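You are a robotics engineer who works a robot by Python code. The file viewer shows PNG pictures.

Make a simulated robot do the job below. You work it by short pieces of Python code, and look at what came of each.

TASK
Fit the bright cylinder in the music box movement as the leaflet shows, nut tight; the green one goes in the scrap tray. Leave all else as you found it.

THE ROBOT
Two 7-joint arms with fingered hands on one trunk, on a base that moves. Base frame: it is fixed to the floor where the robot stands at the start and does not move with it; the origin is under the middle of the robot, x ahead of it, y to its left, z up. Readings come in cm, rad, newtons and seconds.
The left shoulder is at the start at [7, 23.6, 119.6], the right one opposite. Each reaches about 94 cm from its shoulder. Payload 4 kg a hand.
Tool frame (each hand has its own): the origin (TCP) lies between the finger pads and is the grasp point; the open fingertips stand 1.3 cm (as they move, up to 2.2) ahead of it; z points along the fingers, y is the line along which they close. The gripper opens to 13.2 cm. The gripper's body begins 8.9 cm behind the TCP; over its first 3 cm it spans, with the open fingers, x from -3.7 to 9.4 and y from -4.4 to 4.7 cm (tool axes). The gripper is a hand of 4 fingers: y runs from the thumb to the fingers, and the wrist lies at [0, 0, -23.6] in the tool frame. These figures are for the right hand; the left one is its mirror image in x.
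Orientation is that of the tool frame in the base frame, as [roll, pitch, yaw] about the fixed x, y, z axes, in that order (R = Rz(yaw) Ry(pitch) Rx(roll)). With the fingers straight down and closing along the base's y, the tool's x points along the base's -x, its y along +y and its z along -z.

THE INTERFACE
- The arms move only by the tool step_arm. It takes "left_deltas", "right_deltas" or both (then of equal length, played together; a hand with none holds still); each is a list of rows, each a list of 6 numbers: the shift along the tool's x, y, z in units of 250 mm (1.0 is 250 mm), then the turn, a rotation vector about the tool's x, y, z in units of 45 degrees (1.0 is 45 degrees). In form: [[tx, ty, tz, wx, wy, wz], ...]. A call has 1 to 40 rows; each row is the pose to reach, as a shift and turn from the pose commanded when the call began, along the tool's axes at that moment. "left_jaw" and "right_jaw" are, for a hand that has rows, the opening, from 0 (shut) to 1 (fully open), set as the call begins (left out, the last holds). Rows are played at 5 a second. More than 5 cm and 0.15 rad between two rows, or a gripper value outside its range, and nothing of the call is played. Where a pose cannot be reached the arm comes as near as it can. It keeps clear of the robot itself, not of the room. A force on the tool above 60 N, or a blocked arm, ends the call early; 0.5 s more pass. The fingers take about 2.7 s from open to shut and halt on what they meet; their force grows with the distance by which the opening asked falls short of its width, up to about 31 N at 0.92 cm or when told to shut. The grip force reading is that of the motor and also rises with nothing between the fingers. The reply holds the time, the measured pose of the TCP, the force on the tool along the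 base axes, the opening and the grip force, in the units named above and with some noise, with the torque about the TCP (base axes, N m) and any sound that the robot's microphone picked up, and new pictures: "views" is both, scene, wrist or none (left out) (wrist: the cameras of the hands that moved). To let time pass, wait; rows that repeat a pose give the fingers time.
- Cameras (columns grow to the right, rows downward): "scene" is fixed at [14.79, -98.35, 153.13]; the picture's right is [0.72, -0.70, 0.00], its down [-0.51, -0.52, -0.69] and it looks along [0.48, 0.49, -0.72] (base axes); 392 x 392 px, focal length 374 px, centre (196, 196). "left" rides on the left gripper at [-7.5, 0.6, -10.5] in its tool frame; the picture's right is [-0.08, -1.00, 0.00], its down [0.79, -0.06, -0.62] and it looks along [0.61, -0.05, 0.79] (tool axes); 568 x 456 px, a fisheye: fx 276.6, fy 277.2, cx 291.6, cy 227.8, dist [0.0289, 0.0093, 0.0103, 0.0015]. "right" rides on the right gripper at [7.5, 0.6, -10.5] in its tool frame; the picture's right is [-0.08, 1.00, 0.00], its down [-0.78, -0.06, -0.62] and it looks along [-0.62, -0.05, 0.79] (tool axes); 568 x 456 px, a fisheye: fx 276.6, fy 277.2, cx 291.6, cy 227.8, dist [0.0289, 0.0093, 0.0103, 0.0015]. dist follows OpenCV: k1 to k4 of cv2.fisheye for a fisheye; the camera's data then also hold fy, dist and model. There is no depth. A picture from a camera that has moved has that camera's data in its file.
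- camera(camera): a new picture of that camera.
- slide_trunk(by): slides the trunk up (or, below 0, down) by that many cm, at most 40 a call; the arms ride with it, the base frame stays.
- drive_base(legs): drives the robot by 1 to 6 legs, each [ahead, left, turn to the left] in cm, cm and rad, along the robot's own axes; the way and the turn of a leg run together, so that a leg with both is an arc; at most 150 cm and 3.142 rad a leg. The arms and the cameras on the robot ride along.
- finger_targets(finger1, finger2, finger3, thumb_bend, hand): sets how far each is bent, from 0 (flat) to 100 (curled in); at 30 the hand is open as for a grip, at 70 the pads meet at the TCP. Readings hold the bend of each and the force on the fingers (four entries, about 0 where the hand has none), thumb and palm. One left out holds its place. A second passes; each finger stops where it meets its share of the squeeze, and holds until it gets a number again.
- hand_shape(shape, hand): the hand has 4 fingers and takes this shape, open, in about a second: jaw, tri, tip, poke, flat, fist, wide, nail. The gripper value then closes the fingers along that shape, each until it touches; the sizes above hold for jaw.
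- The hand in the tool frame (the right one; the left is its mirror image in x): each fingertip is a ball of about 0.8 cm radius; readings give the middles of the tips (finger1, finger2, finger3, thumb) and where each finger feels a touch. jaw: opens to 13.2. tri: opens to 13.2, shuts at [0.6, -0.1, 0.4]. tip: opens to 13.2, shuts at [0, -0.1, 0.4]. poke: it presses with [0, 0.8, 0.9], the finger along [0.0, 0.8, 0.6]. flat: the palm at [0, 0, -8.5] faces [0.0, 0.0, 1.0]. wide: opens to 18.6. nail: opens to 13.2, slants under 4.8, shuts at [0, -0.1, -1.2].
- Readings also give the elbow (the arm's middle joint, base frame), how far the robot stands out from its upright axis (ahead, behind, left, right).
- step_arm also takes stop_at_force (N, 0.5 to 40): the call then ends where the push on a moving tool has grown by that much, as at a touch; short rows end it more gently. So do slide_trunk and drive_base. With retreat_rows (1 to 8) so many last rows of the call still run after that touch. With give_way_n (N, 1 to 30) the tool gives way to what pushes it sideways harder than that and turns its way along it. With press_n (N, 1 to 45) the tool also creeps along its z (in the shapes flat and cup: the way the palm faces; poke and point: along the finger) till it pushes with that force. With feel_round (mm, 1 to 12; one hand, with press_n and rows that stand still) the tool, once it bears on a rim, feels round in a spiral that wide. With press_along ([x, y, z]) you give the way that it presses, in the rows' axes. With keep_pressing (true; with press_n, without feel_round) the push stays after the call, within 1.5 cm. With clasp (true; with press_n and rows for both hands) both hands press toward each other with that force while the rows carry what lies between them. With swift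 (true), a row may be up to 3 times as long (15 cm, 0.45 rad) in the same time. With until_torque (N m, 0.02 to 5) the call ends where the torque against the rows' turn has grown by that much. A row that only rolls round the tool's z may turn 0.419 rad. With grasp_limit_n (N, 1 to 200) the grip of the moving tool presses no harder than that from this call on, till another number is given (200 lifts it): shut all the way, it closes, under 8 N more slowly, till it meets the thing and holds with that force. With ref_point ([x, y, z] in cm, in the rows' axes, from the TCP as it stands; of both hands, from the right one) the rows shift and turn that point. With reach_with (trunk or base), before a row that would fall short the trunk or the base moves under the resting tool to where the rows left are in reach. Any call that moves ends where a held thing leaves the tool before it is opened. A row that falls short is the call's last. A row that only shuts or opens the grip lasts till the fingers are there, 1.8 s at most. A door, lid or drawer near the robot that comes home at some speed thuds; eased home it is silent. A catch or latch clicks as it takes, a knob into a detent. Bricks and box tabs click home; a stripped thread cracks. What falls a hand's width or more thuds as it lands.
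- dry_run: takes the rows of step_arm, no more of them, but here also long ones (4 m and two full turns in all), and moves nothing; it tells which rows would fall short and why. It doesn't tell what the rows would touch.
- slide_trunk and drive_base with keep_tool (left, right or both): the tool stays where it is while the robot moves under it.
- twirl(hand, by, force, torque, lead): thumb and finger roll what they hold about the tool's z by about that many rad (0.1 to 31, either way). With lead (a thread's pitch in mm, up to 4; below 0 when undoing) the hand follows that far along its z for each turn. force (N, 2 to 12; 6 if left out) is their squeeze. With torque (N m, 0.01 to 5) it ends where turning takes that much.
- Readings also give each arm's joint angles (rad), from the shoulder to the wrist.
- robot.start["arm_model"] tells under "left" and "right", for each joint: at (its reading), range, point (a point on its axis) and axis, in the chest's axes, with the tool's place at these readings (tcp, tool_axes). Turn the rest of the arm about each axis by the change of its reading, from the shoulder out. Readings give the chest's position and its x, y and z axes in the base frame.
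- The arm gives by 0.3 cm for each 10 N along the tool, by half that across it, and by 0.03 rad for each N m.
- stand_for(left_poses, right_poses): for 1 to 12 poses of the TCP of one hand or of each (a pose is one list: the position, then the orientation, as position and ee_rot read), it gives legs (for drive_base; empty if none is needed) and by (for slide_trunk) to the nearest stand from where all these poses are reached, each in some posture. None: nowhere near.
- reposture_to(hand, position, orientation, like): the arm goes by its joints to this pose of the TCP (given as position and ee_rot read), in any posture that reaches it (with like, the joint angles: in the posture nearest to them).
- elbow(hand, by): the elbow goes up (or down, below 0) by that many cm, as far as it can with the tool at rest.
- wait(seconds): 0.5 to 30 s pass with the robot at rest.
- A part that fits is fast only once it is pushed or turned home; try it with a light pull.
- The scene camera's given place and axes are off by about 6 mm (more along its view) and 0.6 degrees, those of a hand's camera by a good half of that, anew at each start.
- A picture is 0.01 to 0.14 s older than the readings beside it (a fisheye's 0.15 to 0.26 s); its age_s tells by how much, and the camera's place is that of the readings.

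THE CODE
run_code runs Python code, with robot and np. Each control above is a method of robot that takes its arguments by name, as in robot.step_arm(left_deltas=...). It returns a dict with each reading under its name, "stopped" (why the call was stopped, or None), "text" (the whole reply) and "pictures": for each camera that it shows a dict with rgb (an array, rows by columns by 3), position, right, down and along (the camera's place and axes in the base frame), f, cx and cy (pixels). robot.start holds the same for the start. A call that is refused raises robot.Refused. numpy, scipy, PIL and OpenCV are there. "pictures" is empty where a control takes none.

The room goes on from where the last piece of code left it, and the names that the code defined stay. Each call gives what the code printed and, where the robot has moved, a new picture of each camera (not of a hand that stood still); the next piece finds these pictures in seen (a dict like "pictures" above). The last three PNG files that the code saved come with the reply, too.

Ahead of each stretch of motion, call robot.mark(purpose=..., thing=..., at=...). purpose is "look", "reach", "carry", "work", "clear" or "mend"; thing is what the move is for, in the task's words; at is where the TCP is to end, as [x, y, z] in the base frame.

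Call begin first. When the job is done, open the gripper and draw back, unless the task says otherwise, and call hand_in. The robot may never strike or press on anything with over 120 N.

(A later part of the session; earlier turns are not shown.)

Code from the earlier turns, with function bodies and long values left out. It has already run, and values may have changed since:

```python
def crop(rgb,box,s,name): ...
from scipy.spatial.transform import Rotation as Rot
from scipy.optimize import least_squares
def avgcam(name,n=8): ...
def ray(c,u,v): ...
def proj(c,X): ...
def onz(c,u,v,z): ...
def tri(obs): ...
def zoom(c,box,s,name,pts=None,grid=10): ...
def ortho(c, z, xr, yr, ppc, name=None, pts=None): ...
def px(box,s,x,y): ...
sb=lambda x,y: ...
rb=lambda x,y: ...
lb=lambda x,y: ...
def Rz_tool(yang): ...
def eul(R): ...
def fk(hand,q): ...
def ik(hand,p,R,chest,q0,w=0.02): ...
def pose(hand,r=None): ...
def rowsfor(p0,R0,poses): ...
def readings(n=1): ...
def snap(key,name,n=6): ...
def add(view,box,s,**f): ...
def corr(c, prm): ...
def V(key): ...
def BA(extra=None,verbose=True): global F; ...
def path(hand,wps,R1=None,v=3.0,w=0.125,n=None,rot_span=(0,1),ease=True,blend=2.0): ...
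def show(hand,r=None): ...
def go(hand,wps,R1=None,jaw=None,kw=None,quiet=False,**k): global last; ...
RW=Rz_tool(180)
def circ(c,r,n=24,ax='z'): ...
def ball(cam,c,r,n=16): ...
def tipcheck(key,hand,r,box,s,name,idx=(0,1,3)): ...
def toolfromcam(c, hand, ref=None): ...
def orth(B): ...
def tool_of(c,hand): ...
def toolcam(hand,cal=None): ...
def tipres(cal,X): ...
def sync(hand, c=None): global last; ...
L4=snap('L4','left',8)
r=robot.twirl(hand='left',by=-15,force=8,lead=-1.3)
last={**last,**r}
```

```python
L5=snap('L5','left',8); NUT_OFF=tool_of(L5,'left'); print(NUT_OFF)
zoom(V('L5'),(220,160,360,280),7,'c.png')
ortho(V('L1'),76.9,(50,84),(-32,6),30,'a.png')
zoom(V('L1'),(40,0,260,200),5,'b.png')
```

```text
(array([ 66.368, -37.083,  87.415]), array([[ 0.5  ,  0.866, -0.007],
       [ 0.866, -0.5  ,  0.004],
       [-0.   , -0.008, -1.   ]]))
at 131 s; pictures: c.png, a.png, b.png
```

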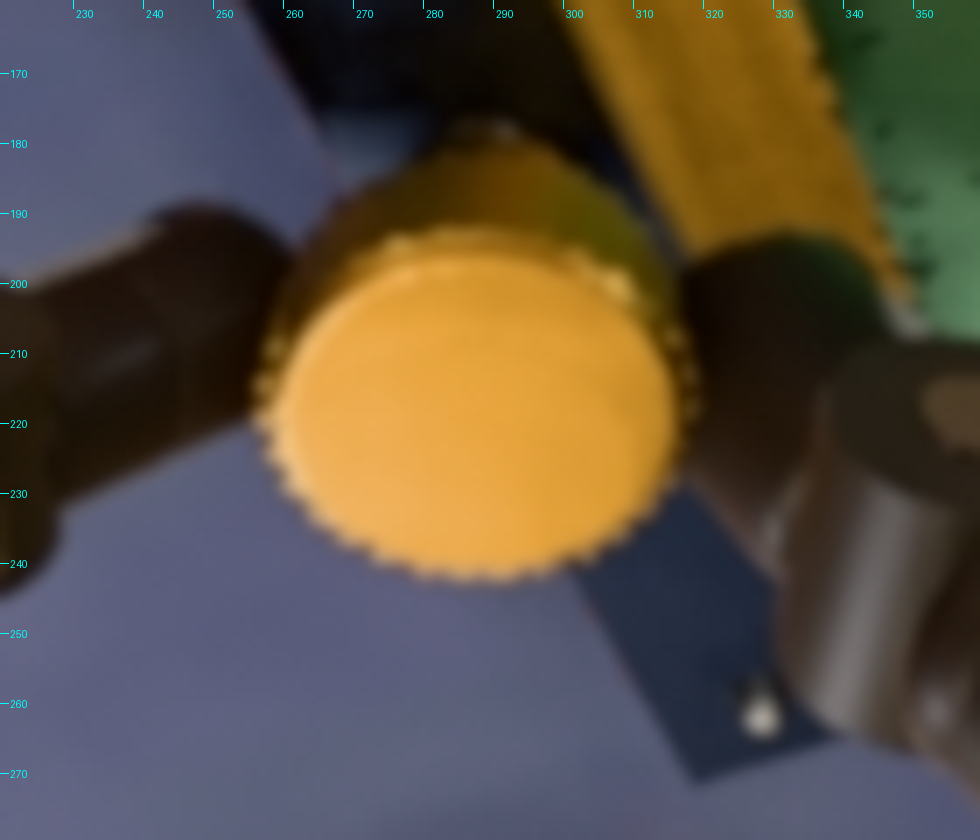

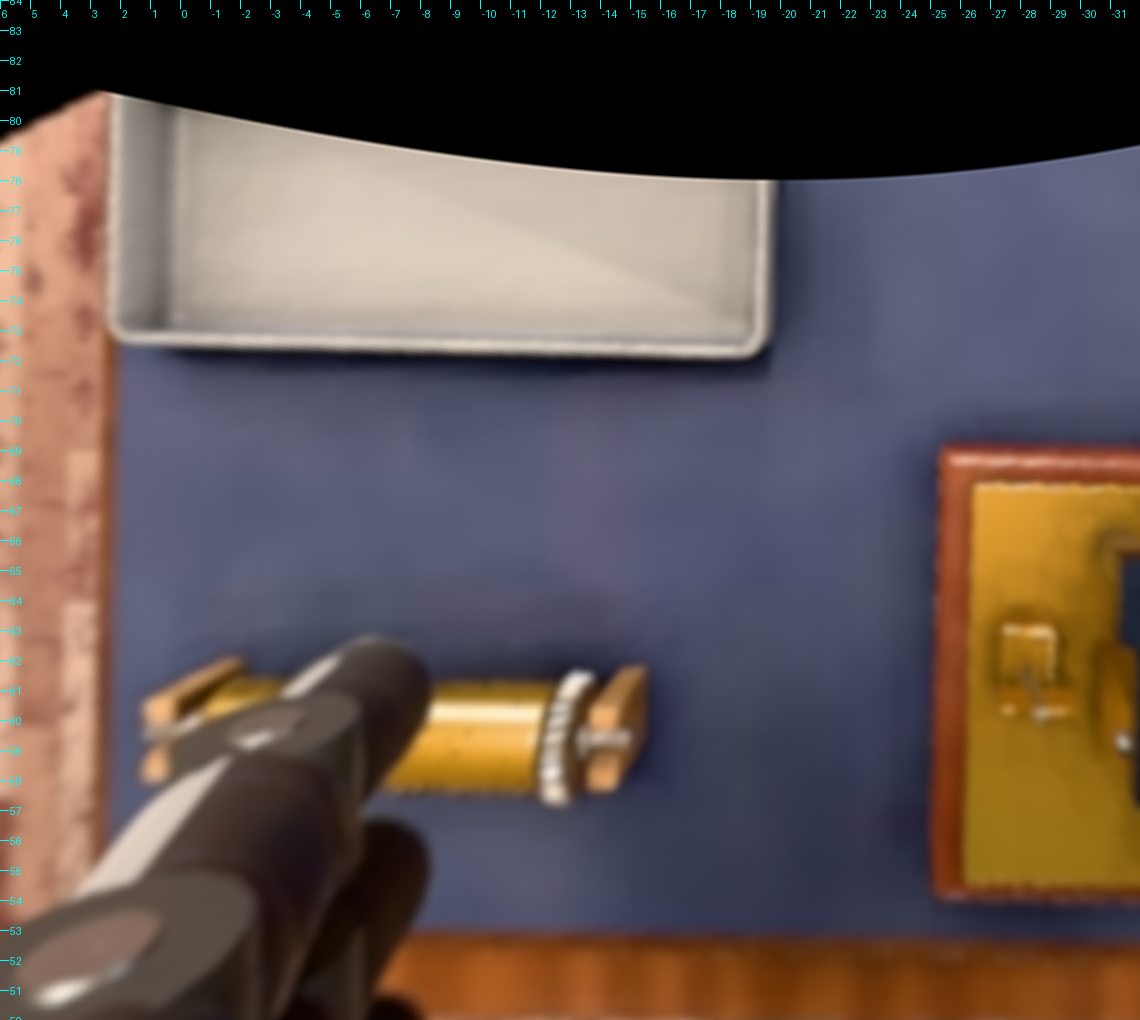

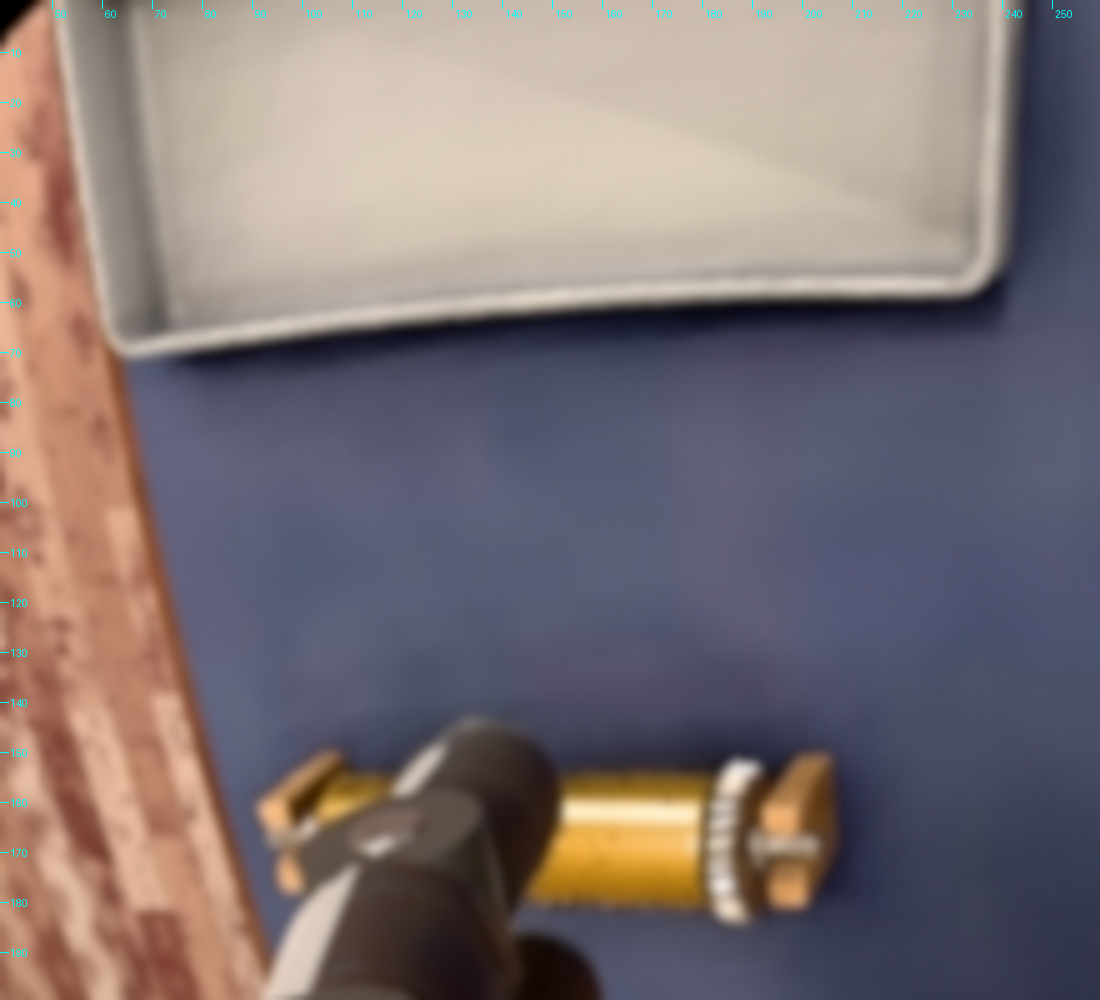

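```python
def traj(hand,keys,v=3.0,w=0.135,blend=2.0,acc=0.45,start=None):
    # keys: list of (pos,R or None[,speed]); corners rounded, speed ramps at both ends
    p0,R0=start or pose(hand)
    K=[np.r_[p0,0,0,0]]; vs=[]; Rl=R0
    for k in keys:
        Rl=Rl if k[1] is None else k[1]
        K.append(np.r_[np.array(k[0],float),Rot.from_matrix(R0.T@Rl).as_rotvec()]); vs.append(k[2] if len(k)>2 else v)
    K=np.array(K); sc=np.r_[1,1,1,[v/w]*3]
    D=[K[0]]; VV=[vs[0]]
    def seg(a,b,vv):
        for t in np.linspace(0,1,30)[1:]: D.append(a+(b-a)*t); VV.append(vv)
    cur=K[0]
    for i in range(1,len(K)-1):
        a,b,c=K[i-1],K[i],K[i+1]
        la,lc=np.linalg.norm((b-a)*sc),np.linalg.norm((c-b)*sc); r=min(blend,la*.49,lc*.49)
        s0=b+(a-b)/la*r; s1=b+(c-b)/lc*r; seg(cur,s0,vs[i-1])
        for t in np.linspace(0,1,12)[1:]: D.append((1-t)**2*s0+2*t*(1-t)*b+t*t*s1); VV.append(vs[i-1]*(1-t)+vs[i]*t)
        cur=s1
    seg(cur,K[-1],vs[-1]); D=np.array(D); dD=np.diff(D,axis=0)
    dt=np.maximum(np.linalg.norm(dD[:,:3],axis=1)/np.array(VV[1:]),np.linalg.norm(dD[:,3:],axis=1)/w)+1e-9
    T=np.r_[0,np.cumsum(dt)]; ramp=min(1/acc,T[-1]); n=max(2,int(np.ceil(T[-1]+ramp)))
    tt=np.linspace(0,n,1001); vel=np.minimum(1,np.minimum(tt,n-tt)/ramp+0.15); s=np.r_[0,np.cumsum((vel[1:]+vel[:-1])/2)]; s*=T[-1]/s[-1]
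    out=[]
    for i in range(1,n+1):
        si=np.interp(i,tt,s); x=np.array([np.interp(si,T,D[:,j]) for j in range(6)])
        out.append((x[:3],R0@Rot.from_rotvec(x[3:]).as_matrix()))
    return rowsfor(p0,R0,out)
def run(hand,keys,jaw=None,kw=None,hold=0,dry=False,**k):
    global last
    rows=traj(hand,keys,**k); rows+= [rows[-1]]*hold; a={hand+'_deltas':rows}
    if dry:
        print(len(rows),'rows',robot.dry_run(**a)['text']); return
    if jaw is not None: a[hand+'_jaw']=jaw
    if kw: a.update(kw)
    r=robot.step_arm(**a); last={**last,**r}; show(hand)
    for key in r:
        if key not in robot.start and not key.startswith(('left','right')): print(' ',key,r[key])
    for key in (hand+'_touch',hand+'_mean force'):
        if key in r: print(' ',key,r[key])
    return r
def avgpose(hand,c):
    global last
    a,Ra=pose(hand); b,Rb=tool_of(c,hand)
    last[hand+'_position']=((a+b)/2).tolist(); last[hand+'_ee_rot']=Rot.from_matrix([Ra,Rb]).mean().as_euler('xyz').tolist()
    return pose(hand)
p,Rn=avgpose('left',L5); NUT_OFF=(p,Rn); print(p)
PARK=np.array([66.5,-20.5,79.2])
keys=[(p+[0,0,3.0],None,1.0),([66.5,-20.5,88.5],Rz_tool(-160)),([66.5,-20.5,84],RW),([66.5,-20.5,80.4],RW,1.5)]
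run('left',keys,dry=True,blend=1.0)
robot.mark(purpose='carry',thing='thumb nut (park on the mat)',at=PARK.tolist())
r=run('left',keys,blend=1.0)
L6=snap('L6','left',8)
zoom(V('L6'),(150,150,420,390),4.5,'a.png')
```

```text
[ 66.324 -37.131  87.458]
27 rows every row is in reach
left fingertips at the last pose, as now bent (base frame): [[58.2, -18.2, 80.2], [64.5, -20.5, 79.9], [57.5, -22.8, 80.5], [68.5, -20.5, 80.1]]
t 136.7 stopped None
  left position [66.35, -20.39, 80.34]
  left ee_rot [3.141, -0.002, -1.567]
  left ft_force [0.1, -0.3, -0.3]
  left moment [0.02, -0.01, 0.03]
  left grip_width 2.21
  left grasp_force 31.0
  left finger forces [0.0, 28.5, 0.0, 0.0, 28.5, 0.0]
  left fingertips [[-2.3, 7.88, 0.42], [0.07, 1.73, 0.5], [2.28, 7.78, 0.36], [0.07, -1.91, 0.31]]
  left joint angles [1.876, 0.15, -2.258, 1.782, -0.888, 0.169, 0.023]
  left_touch [None, [0.03, 1.38, 0.5], None, [-0.02, -1.3, 0.27]]
at 137 s; pictures: scene, left, a.png
```

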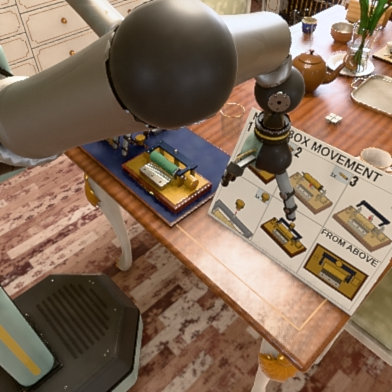

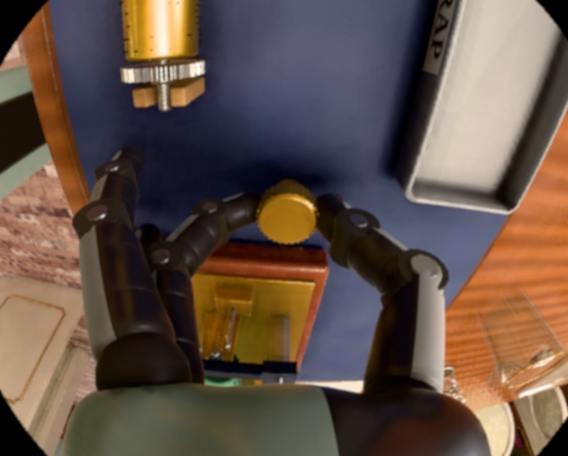

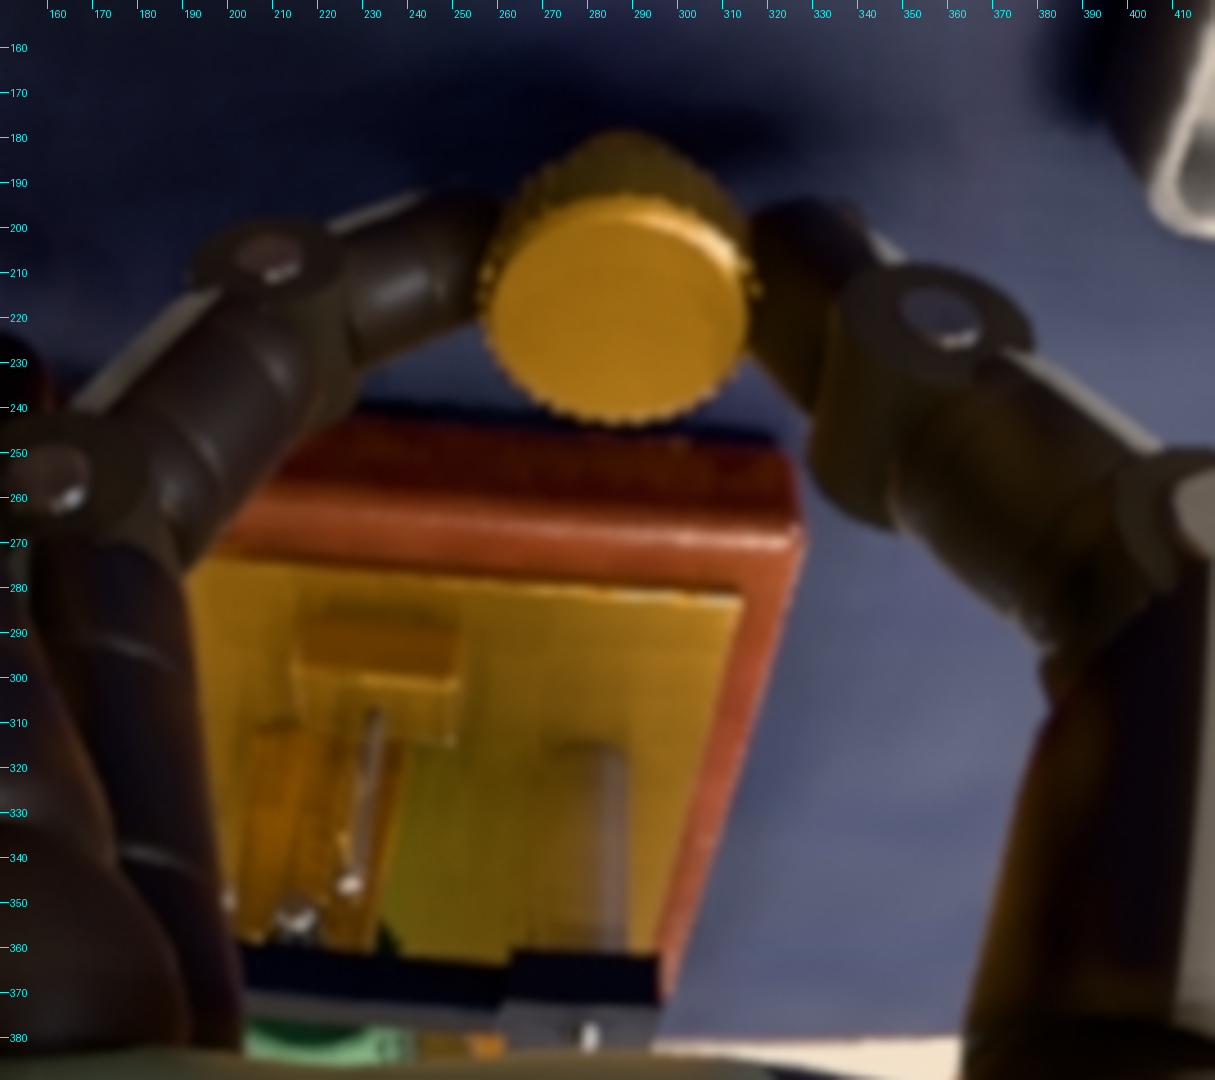

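```python
p,Rn=avgpose('left',L6)
r=run('left',[([p[0],p[1],78.6],RW)],v=0.22,kw=dict(stop_at_force=2.0))
L7=snap('L7','left',8); print(tool_of(L7,'left'))
zoom(V('L7'),(220,160,360,280),7,'a.png')
```

```text
t 139.1 stopped stopped in row 9 (left hand): the force on the tool changed by as much as was asked; the commanded pose now lies on the row's line, as far along as the tool got
  left position [66.28, -20.48, 79.1]
  left ee_rot [3.141, 0.0, -1.567]
  left ft_force [-0.3, -0.4, -0.7]
  left moment [0.01, 0.03, 0.0]
  left grip_width 2.21
  left grasp_force 31.1
  left finger forces [0.1, 29.0, 0.0, 0.0, 28.6, 0.0]
  left fingertips [[-2.3, 7.88, 0.42], [0.07, 1.73, 0.5], [2.28, 7.78, 0.36], [0.07, -1.91, 0.31]]
  left joint angles [1.85, 0.143, -2.267, 1.765, -0.88, 0.152, 0.016]
  stopped in row 9 (left hand) the force on the tool changed by as much as was asked; the commanded pose now lies on the row's line, as far along as the tool got
  left_touch [None, [0.03, 1.41, 0.53], None, [0.0, -1.33, 0.3]]
(array([ 66.365, -20.527,  78.975]), array([[ 0.002, -1.   , -0.001],
       [-1.   , -0.002, -0.001],
       [ 0.001,  0.001, -1.   ]]))
at 139 s; pictures: scene, left, a.png
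```

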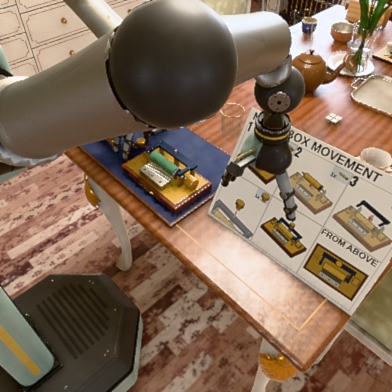

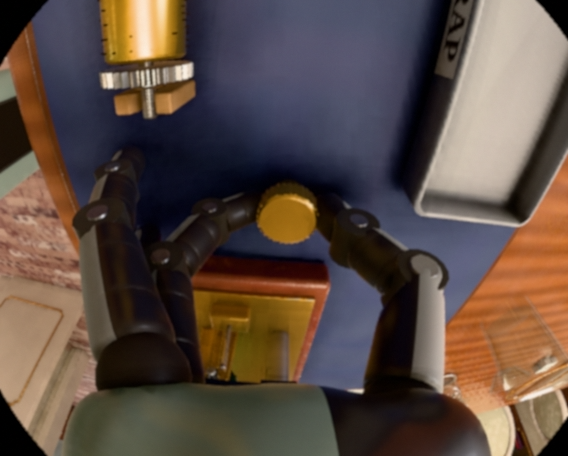

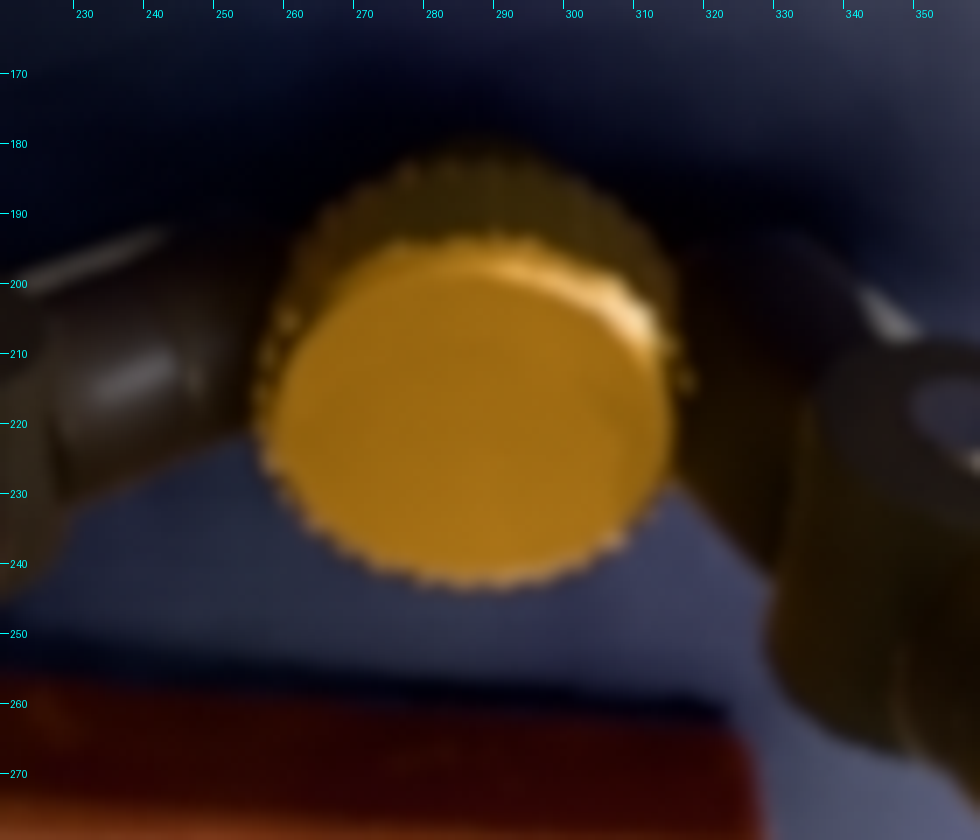

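```python
p,Rn=avgpose('left',L7); NUT_PARK=(p.copy(),Rn); print(p)
robot.mark(purpose='clear',thing='thumb nut',at=[p[0],p[1],90.])
rows=[[0]*6]*4+traj('left',[(p+[0,0,2.0],None,0.8),([p[0],p[1],90.],None,3)],blend=1.0)
r=robot.step_arm(left_deltas=rows,left_jaw=0.36); last={**last,**r}; show('left')
L8=snap('L8','left',8); print(tool_of(L8,'left'))
zoom(V('L8'),(160,0,400,320),4,'a.png',pts=list(circ([p[0],p[1],79.3],1.35)))
```

```text
[ 66.322 -20.504  79.038]
t 142.9 stopped None
  left position [66.28, -20.53, 90.06]
  left ee_rot [3.141, -0.002, -1.567]
  left ft_force [0.8, 0.3, 0.5]
  left moment [-0.04, -0.03, -0.01]
  left grip_width 4.82
  left grasp_force 0.1
  left finger forces [0.0, 0.1, 0.0, 0.1, 0.0, 0.0]
  left fingertips [[-2.29, 10.32, -1.18], [0.0, 3.22, 0.49], [2.35, 10.21, -1.19], [-0.08, -3.28, 0.26]]
  left joint angles [2.061, 0.211, -2.155, 1.869, -0.983, 0.325, 0.052]
(array([ 66.408, -20.62 ,  90.029]), array([[ 0.003, -1.   ,  0.001],
       [-1.   , -0.003, -0.001],
       [ 0.001, -0.001, -1.   ]]))
at 143 s; pictures: scene, left, a.png
```

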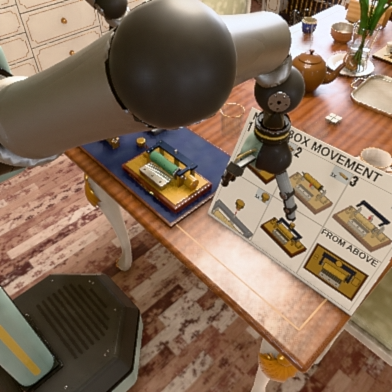

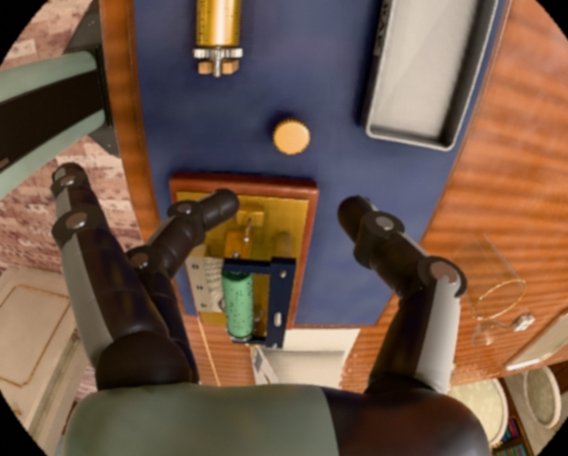

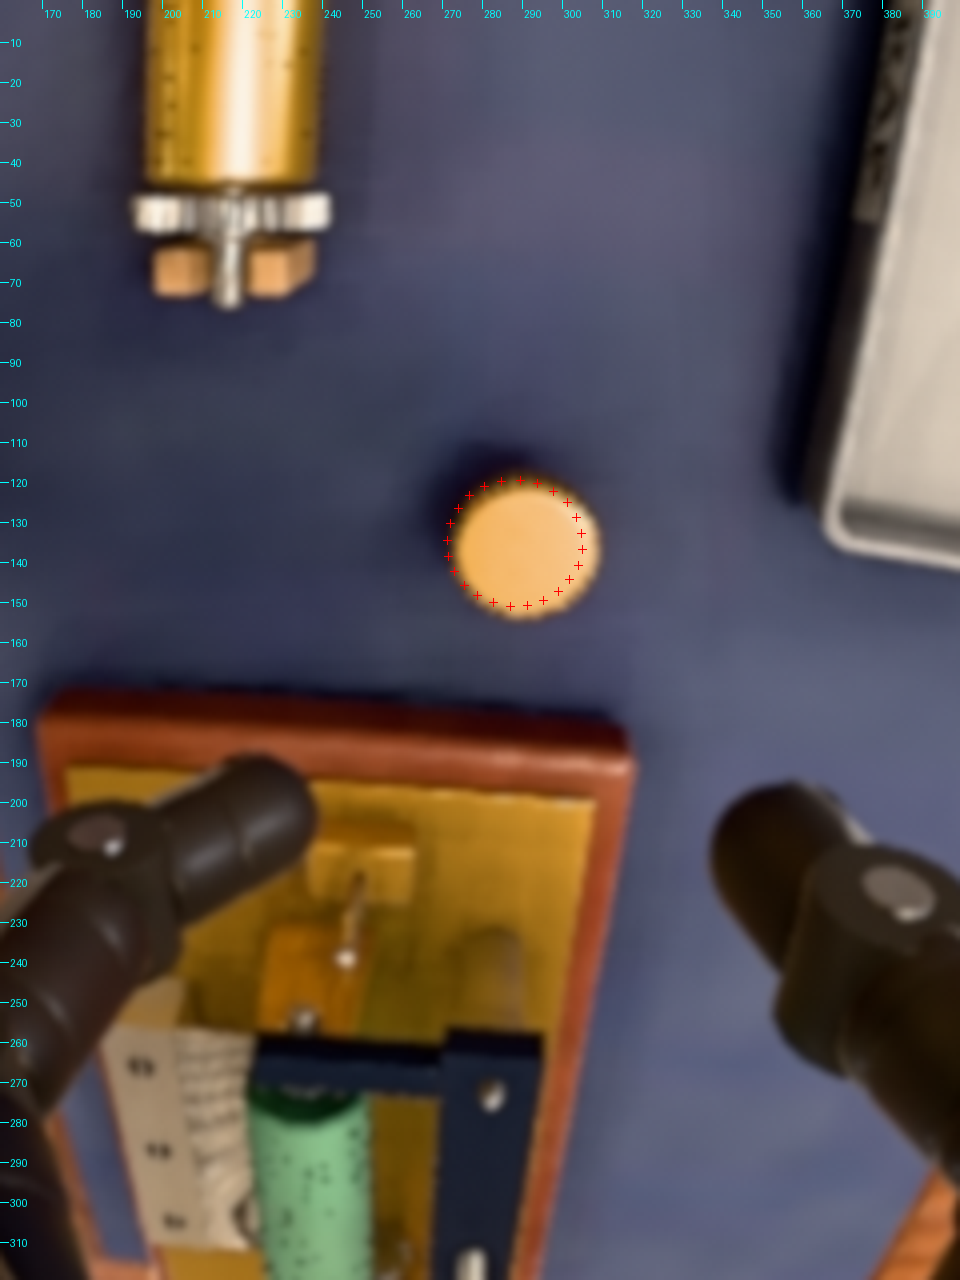

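```python
add('L8',(160,0),4,pBL=(597,799),pFL=(64,767),s3=(141,1066),s2=(158,1151),s1=(175,1222),axL=(304,1019),gov=(346,958),bax=(228,306),tF=(836,541))
add('L6',(150,150),4.5,pBL=(743,598),axL=(296,917),gov=(350,884))
add('L2',(150,0),7,gov=(655,70),axL=(543,303))
add('L3',(120,30),4.5,axL=(436,60))
add('L1',(280,80),6,gov=(229,533),axL=(355,582))
add('L1',(40,0),5,bax=(820,846),tF=(980,282))
BA(tipres)
def rayline(c,u,v,A,d):
    r=ray(c,u,v); n=np.cross(r,d); n/=np.linalg.norm(n); return (A-c['position'])@n
def fitcyl(obs,x0):
    def f(x):
        A=np.array([x[0],x[4] if False else Y0,x[1]]); d=np.array([x[2],1,0.]); 
        return [abs(rayline(V(k),u,v,A,d))-x[3] for k,u,v in obs]
    s=least_squares(f,x0); print(s.x,s.fun.round(2)); return s.x
Y0=-37.
o3=[('L3',)+px((120,30),4.5,*q) for q in [(302,290),(318,560),(333,750),(562,290),(556,560),(554,700),(556,900)]]
o4=[('L4',)+px((180,10),4.5,*q) for q in [(537,320),(625,540),(735,800),(793,235),(880,520),(975,850)]]
o8=[('L8',)+px((160,0),4,*q) for q in [(249,1110),(260,1220),(371,1110),(374,1220)]]
o1=[('L1',)+px((280,80),6,*q) for q in [(560,515),(740,540),(560,697),(780,722)]]
GC=fitcyl(o3+o4+o8+o1,[62,82.5,.02,1.5])
# bridge thickness from L8 end face
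for z in (83.4,83.5,83.6,83.7): print(z,onz(V('L8'),*px((160,0),4,544,1033),z),onz(V('L6'),*px((150,150),4.5,660,955),z))
print(onz(V('L8'),*px((160,0),4,542,1057),84.25),onz(V('L6'),*px((150,150),4.5,662,1003),84.25))
zoom(V('L8'),(200,240,320,360),9,'a.png')
```

```text
scene [-0.082  0.365  0.078] [-0.87  -0.087  0.353]
left [ 0.116  0.035 -0.083] [-0.053  0.154  0.282]
right [ 0.105  0.154 -0.549] [ 0.203 -0.439 -0.01 ]
nut [ 66.36 -37.16  86.69] [0.04 0.05 0.12]
pinR [ 66.25 -43.77  84.46] [0.04 0.05 0.11]
pinL [ 66.5  -30.64  84.48] [0.03 0.04 0.13]
s1 [ 57.5  -40.37  81.5 ] [0.04 0.04 0.11]
s2 [ 57.58 -36.97  81.52] [0.04 0.04 0.11]
s3 [ 57.66 -33.59  81.51] [0.04 0.04 0.11]
pFR [ 55.96 -47.91  79.34] [0.08 0.07 0.15]
mFR [ 52.26 -50.05  76.91] [0.08 0.07 0.15]
cR [ 56.49 -41.8   81.49] [0.04 0.04 0.11]
cL [ 56.7  -32.17  81.42] [0.04 0.04 0.11]
bBR [ 67.3  -44.76  84.21] [0.04 0.04 0.11]
pBL [ 68.49 -26.22  79.47] [0.04 0.06 0.13]
pFL [ 56.27 -26.04  79.39] [0.04 0.05 0.11]
bBL [ 67.61 -29.67  84.26] [0.03 0.03 0.11]
bFR [ 65.08 -44.7   84.17] [0.04 0.05 0.12]
bFL [ 65.46 -29.64  84.27] [0.03 0.03 0.11]
aR1 [ 61.01 -44.08  84.12] [0.04 0.04 0.12]
aL1 [ 61.35 -30.06  84.1 ] [0.07 0.04 0.2 ]
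aL2 [ 61.32 -30.97  84.11] [0.08 0.04 0.22]
axL [ 62.37 -29.87  83.02] [0.03 0.04 0.11]
gov [ 63.4  -27.75  83.46] [0.03 0.04 0.11]
bax [ 60.66 -15.83  79.38] [0.07 0.06 0.19]
tF [ 72.62 -19.59  79.54] [0.06 0.05 0.17]
rms 0.3241671816895907 [(('L4', 'bBR'), [1.3, -0.1]), (('L3', 'bBR'), [0.9, 0.8]), (('L8', 'pBL'), [-0.9, 0.8]), (('L8', 'axL'), [0.3, -1.3])]
[62.157 82.838  0.026  1.499] [-0.    0.    0.05 -0.02  0.   -0.    0.02 -0.04  0.03 -0.04  0.05 -0.04  0.04 -0.05 -0.   -0.    0.09 -0.03 -0.02 -0.02 -0.02]
83.4 [ 67.61  -29.657  83.4  ] [ 67.544 -29.496  83.4  ]
83.5 [ 67.6  -29.56  83.5 ] [ 67.522 -29.276  83.5  ]
83.6 [ 67.59  -29.463  83.6  ] [ 67.5   -29.056  83.6  ]
83.7 [ 67.58  -29.366  83.7  ] [ 67.479 -28.836  83.7  ]
[ 67.544 -29.533  84.25 ] [ 67.533 -29.211  84.25 ]
at 143 s; pictures: a.png
```

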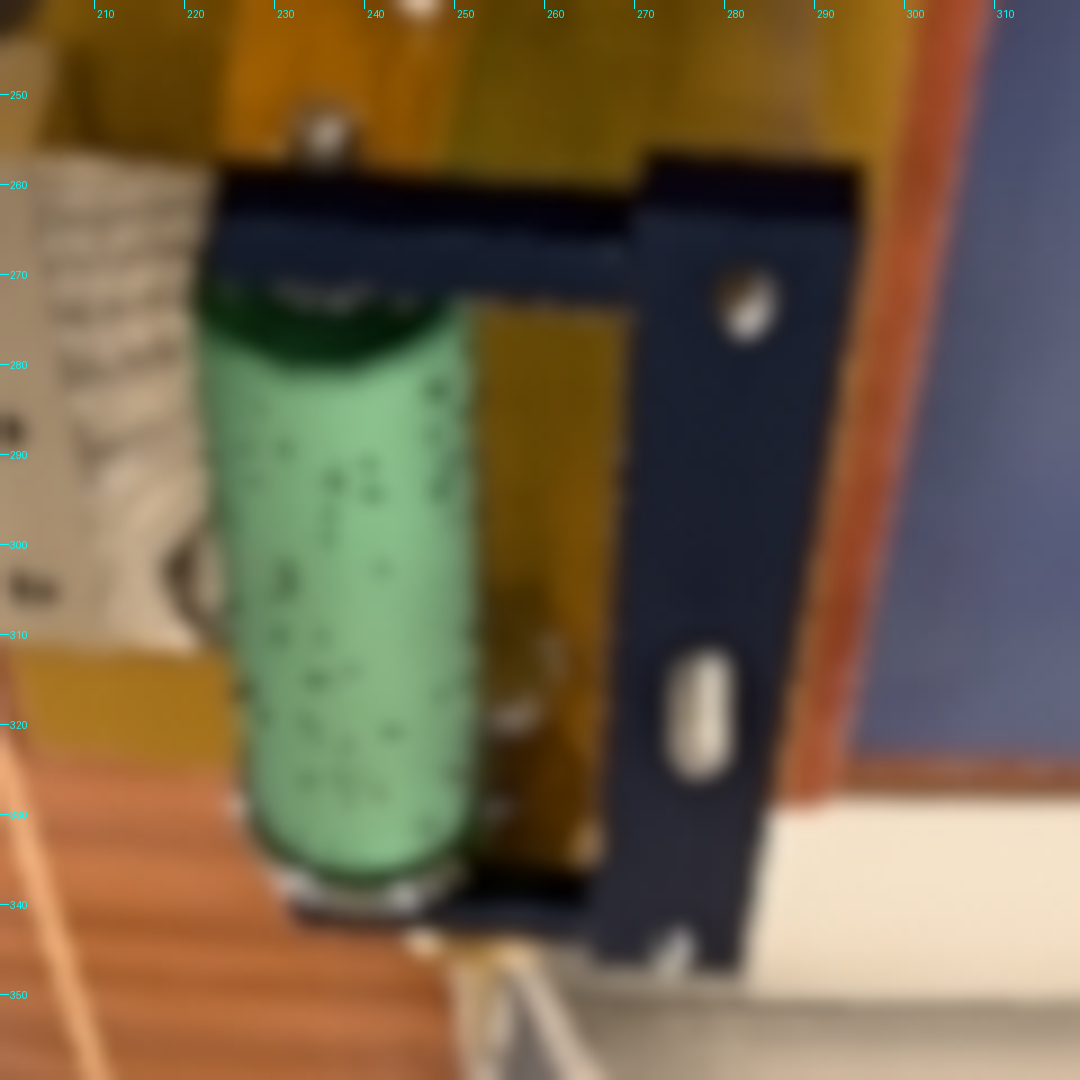

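```python
tc=toolcam('left')
def onx(c,u,v,x):
    d=ray(c,u,v); return c['position']+d*(x-c['position'][0])/d[0]
for nm,q in dict(dip22=(210,207),dip34=(196,207),dip44=(189,208),pip22=(161,255),pip44=(143,257),tip22=(358.5,219),tip34=(371,220),tmp22=(425,264)).items():
    print(nm,onx(tc,*q,-0.8).round(2),onx(tc,*q,-1.0).round(2))
print('mid',onx(tc,249,205,0),onx(tc,224,216,0))
YAW=np.degrees(np.arctan(0.0245)); RM=Rz_tool(180-YAW); print(RM)
BR=np.array([66.36,-37.2,84.4])
print(pose('right'))
rows=traj('right',[([62,-55,99],Rz_tool(130)),([66.6,-37.2,94],RM),([66.6,-37.2,84.5],RM)])
print(len(rows),robot.dry_run(right_deltas=rows)['text'])
ch=np.array(last['chest position']); q0=np.array(last['right_joint angles'])
for tp in ([62,-48,97],[66.6,-39,96]):
  q,e,el=ik('right',np.array(tp),RM,ch,np.array([1.8,.6,-2,1.9,-1.1,.2,0.]));print(q,e,el)
  for s in np.linspace(0,1,9):
    a,B,pts=fk('right',q0+(q-q0)*s); print('   ',(a+ch).round(0),B[:,2].round(2),B[:,1].round(2),(pts[3]+ch).round(0))
```

```text
dip22 [-0.8   3.47 -0.85] [-1.    3.38 -1.14]
dip34 [-0.8   4.1  -0.91] [-1.    3.99 -1.19]
dip44 [-0.8   4.39 -1.01] [-1.    4.27 -1.29]
pip22 [-0.8   4.59 -3.98] [-1.    4.47 -4.17]
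pip44 [-0.8   5.25 -4.16] [-1.    5.11 -4.35]
tip22 [-0.8  -2.99 -1.1 ] [-1.   -2.88 -1.38]
tip34 [-0.8  -3.56 -1.11] [-1.   -3.44 -1.39]
tmp22 [-0.8  -5.2  -3.76] [-1.   -5.03 -3.96]
mid [0.    1.944 0.648] [ 0.     2.994 -0.369]
[[-0.024 -1.     0.   ]
 [-1.     0.024  0.   ]
 [-0.     0.    -1.   ]]
(array([ 59.2 , -70.58,  98.28]), array([[-1.   ,  0.004, -0.001],
       [ 0.004,  1.   ,  0.003],
       [ 0.001,  0.003, -1.   ]]))
17 right hand would fall short: row 13, 14, 15, 16, 17 (row 13: joint 1, 2 at its end (1 is at the shoulder); short by 2.4 cm and 0.087 rad; another posture of the arm reaches the last pose; with reach_with the robot looks for a place from which the rows are in reach)
right fingertips at the last pose, as now bent (base frame): [[59.1, -39.3, 84.0], [59.1, -37.0, 84.0], [59.2, -34.7, 84.0], [74.0, -37.4, 84.1]]
[ 2.262  0.799 -2.179  2.174 -1.241  0.339 -0.26 ] 0.00032534286189332256 [ 46.304 -71.023 135.555]
    [ 59. -70.  99.] [ 0. -0. -1.] [ 0.  1. -0.] [ 32. -77. 138.]
    [ 57. -71.  97.] [ 0.06  0.14 -0.99] [0.02 0.99 0.14] [ 27. -80. 134.]
    [ 56. -68.  94.] [ 0.1   0.31 -0.95] [-0.07  0.95  0.3 ] [ 25. -82. 128.]
    [ 57. -61.  92.] [ 0.09  0.45 -0.89] [-0.25  0.87  0.42] [ 27. -83. 122.]
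    [ 59. -54.  91.] [ 0.04  0.54 -0.84] [-0.48  0.75  0.46] [ 31. -82. 118.]
    [ 60. -47.  92.] [-0.04  0.54 -0.84] [-0.71  0.58  0.4 ] [ 37. -81. 118.]
    [ 60. -44.  93.] [-0.09  0.44 -0.89] [-0.88  0.38  0.28] [ 43. -78. 121.]
    [ 60. -44.  94.] [-0.08  0.26 -0.96] [-0.97  0.18  0.13] [ 46. -75. 128.]
    [ 62. -48.  97.] [-0.  0. -1.] [-1.    0.02  0.  ] [ 46. -71. 136.]
[ 2.159  0.506 -2.128  1.97  -1.146  0.377 -0.146] 0.00016139388197376165 [ 52.337 -62.44  136.517]
    [ 59. -70.  99.] [ 0. -0. -1.] [ 0.  1. -0.] [ 32. -77. 138.]
    [ 58. -71.  96.] [ 0.07  0.18 -0.98] [0.04 0.98 0.19] [ 27. -80. 133.]
    [ 58. -66.  93.] [ 0.12  0.38 -0.92] [-0.04  0.93  0.38] [ 26. -82. 125.]
    [ 60. -58.  90.] [ 0.1   0.54 -0.83] [-0.21  0.83  0.52] [ 29. -83. 119.]
    [ 62. -49.  91.] [ 0.02  0.64 -0.77] [-0.44  0.7   0.56] [ 35. -81. 116.]
    [ 63. -41.  92.] [-0.08  0.63 -0.77] [-0.68  0.53  0.51] [ 42. -78. 116.]
    [ 63. -36.  93.] [-0.15  0.51 -0.85] [-0.86  0.35  0.37] [ 49. -74. 120.]
    [ 64. -35.  94.] [-0.13  0.29 -0.95] [-0.97  0.17  0.19] [ 52. -68. 128.]
    [ 67. -39.  96.] [ 0.  0. -1.] [-1.    0.02 -0.  ] [ 52. -62. 137.]
at 143 s; pictures: scene
```

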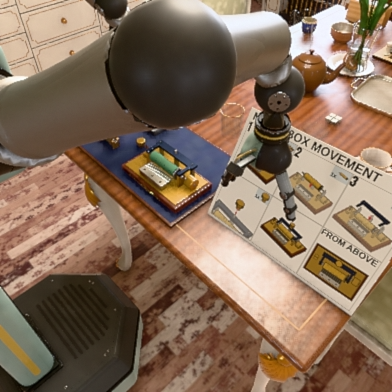

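```python
axis_m=np.array([0.0245,1,0]);axis_m/=np.linalg.norm(axis_m)
RB=Rot.from_rotvec(axis_m*np.radians(4)).as_matrix()@RM
print(RB[:,1],RB[:,2])
tp=[63,-46,99]
q,e,el=ik('right',np.array(tp),RB,ch,np.array([1.8,.6,-2,1.9,-1.1,.2,0.]));print(q,e,el)
robot.mark(purpose='reach',thing='bridge of the music box movement',at=[66.36,-37.2,84.4])
r=robot.reposture_to(hand='right',position=tp,orientation=eul(RB),like=q.tolist()); last={**last,**r}; show('right')
print(r['left_position'],r['chest position'])
R2=snap('R2','right',8)
zoom(V('R2'),(200,130,420,340),5,'a.png')
```

```text
[-0.997  0.024  0.07 ] [-0.07   0.002 -0.998]
[ 2.294  0.69  -2.197  2.071 -1.221  0.484 -0.271] 0.000250695421068717 [ 47.573 -68.073 137.746]
t 149.6 stopped None
  right position [62.97, -45.95, 98.95]
  right ee_rot [3.068, 0.004, -1.594]
  right ft_force [0.2, 1.0, -0.5]
  right moment [-0.05, 0.0, 0.03]
  right grip_width 13.19
  right grasp_force 0.1
  right finger forces [0.1, 0.0, 0.0, 0.1, 0.1, 0.0]
  right fingertips [[2.3, 7.47, 0.55], [0.08, 7.36, 0.49], [-2.3, 7.31, 0.5], [-0.01, -7.58, 0.48]]
  right joint angles [2.264, 0.705, -2.135, 2.079, -1.265, 0.471, -0.269]
[66.27, -20.52, 90.05] [18.63, -24.68, 120.19]
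at 150 s; pictures: scene, right, a.png
```

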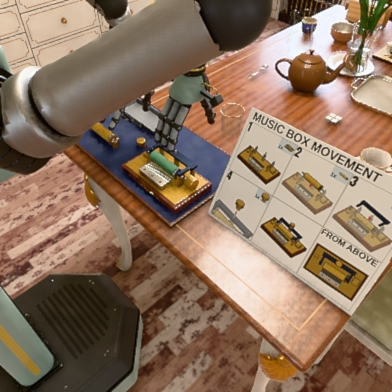

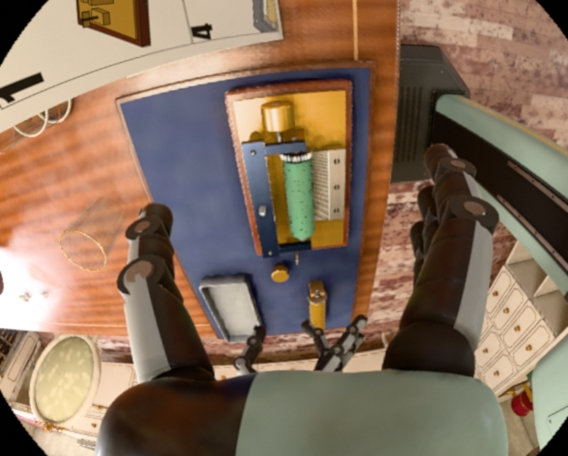

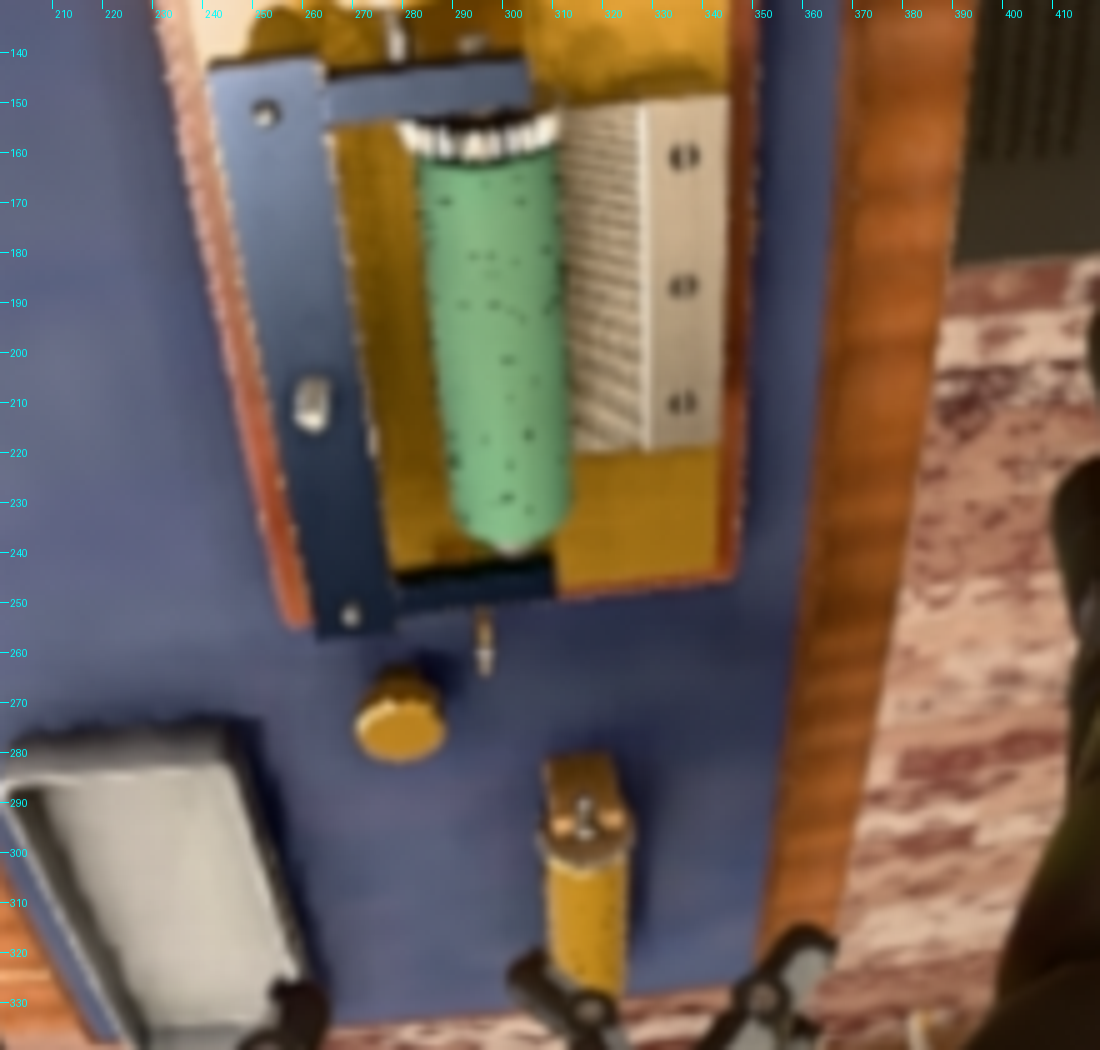

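```python
add('R2',(200,130),5,s1=(684,157),s2=(683,286),s3=(682,403),bBR=(208,68),bFR=(320,61),bBL=(316,642),bFL=(396,636),aR1=(526,57),aL1=(555,599),cR=(729,96),cL=(721,447),pinR=(262,117),pinL=(351,616),gov=(485,659),stud=(312,419),pnut=(400,731),bax=(585,802))
add('L8',(200,240),9,stud=(698,752))
add('L8',(160,0),4,pnut=(526,549))
BA(tipres)
BR=(F['bBR']+F['bFR']+F['bBL']+F['bFL'])/4; print(BR)
avgpose('right',R2)
# ball middles at tool z 0.4 should be 0.28 under the bridge's top
BG=BR-[0,0,0.28]-RB@np.array([0,0.0,0.4]); print(BG)
keys=[(BG+[0,0,7],RB),(BG+[0,0,2.6],RB,1.5)]
run('right',keys,dry=True,blend=4)
r=run('right',keys,jaw=0.22,blend=4,v=1.7)
R3=snap('R3','right',8); print(tool_of(R3,'right'))
zoom(V('R3'),(190,20,410,290),4.5,'a.png')
```

```text
scene [-0.11   0.364  0.07 ] [-0.865 -0.085  0.392]
left [ 0.121  0.025 -0.089] [-0.065  0.122  0.301]
right [ 0.107  0.159 -0.534] [ 0.317 -0.388  0.056]
nut [ 66.36 -37.14  86.69] [0.04 0.05 0.12]
pinR [ 66.26 -43.73  84.47] [0.04 0.04 0.11]
pinL [ 66.51 -30.62  84.5 ] [0.03 0.04 0.12]
s1 [ 57.5  -40.34  81.51] [0.04 0.03 0.11]
s2 [ 57.58 -36.95  81.51] [0.03 0.03 0.11]
s3 [ 57.66 -33.57  81.51] [0.03 0.03 0.11]
pFR [ 55.94 -47.87  79.34] [0.07 0.07 0.14]
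mFR [ 52.24 -50.    76.91] [0.07 0.07 0.15]
cR [ 56.48 -41.77  81.5 ] [0.04 0.03 0.11]
cL [ 56.7  -32.14  81.44] [0.04 0.04 0.11]
bBR [ 67.28 -44.75  84.2 ] [0.04 0.04 0.11]
pBL [ 68.49 -26.21  79.49] [0.04 0.06 0.13]
pFL [ 56.27 -26.01  79.41] [0.04 0.05 0.11]
bBL [ 67.61 -29.65  84.27] [0.03 0.03 0.11]
bFR [ 65.06 -44.66  84.21] [0.04 0.04 0.11]
bFL [ 65.47 -29.62  84.3 ] [0.03 0.03 0.11]
aR1 [ 61.01 -44.06  84.11] [0.04 0.04 0.11]
aL1 [ 61.39 -30.03  84.19] [0.04 0.03 0.13]
aL2 [ 61.33 -30.95  84.13] [0.08 0.04 0.22]
axL [ 62.38 -29.85  83.04] [0.03 0.04 0.11]
gov [ 63.41 -27.72  83.5 ] [0.03 0.04 0.11]
bax [ 60.64 -15.82  79.32] [0.05 0.05 0.15]
tF [ 72.62 -19.58  79.54] [0.06 0.05 0.16]
stud [ 66.38 -37.11  85.33] [0.05 0.06 0.11]
pnut [ 66.52 -20.5   79.18] [0.05 0.06 0.15]
rms 0.3360636031848445 [(('L4', 'bBR'), [1.6, -0.3]), (('L3', 'bBR'), [0.8, 0.7]), (('L1', 'bFR'), [-0.6, 1.0]), (('L8', 'pBL'), [-0.9, 0.9]), (('L8', 'axL'), [0.3, -1.2])]
[ 66.354 -37.171  84.244]
[ 66.382 -37.171  84.363]
9 rows every row is in reach
right fingertips at the last pose, as now bent (base frame): [[58.8, -39.5, 87.1], [58.9, -37.2, 87.1], [59.0, -34.9, 87.1], [73.8, -37.6, 86.2]]
t 152.6 stopped None
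  right position [66.15, -37.38, 87.23]
  right ee_rot [3.077, -0.003, -1.595]
  right ft_force [0.6, 0.6, 0.3]
  right moment [-0.02, 0.01, -0.01]
  right grip_width 2.88
  right grasp_force 0.1
  right finger forces [0.1, 0.1, 0.1, 0.1, 0.0, 0.1]
  right fingertips [[2.37, 2.21, 0.54], [-0.06, 2.2, 0.5], [-2.23, 2.22, 0.53], [0.01, -2.27, 0.21]]
  right joint angles [1.96, 0.424, -2.159, 1.887, -1.08, 0.274, -0.143]
(array([ 66.29 , -37.284,  87.052]), array([[-0.023, -0.998, -0.065],
       [-1.   ,  0.024, -0.003],
       [ 0.004,  0.065, -0.998]]))
at 153 s; pictures: scene, right, a.png
```

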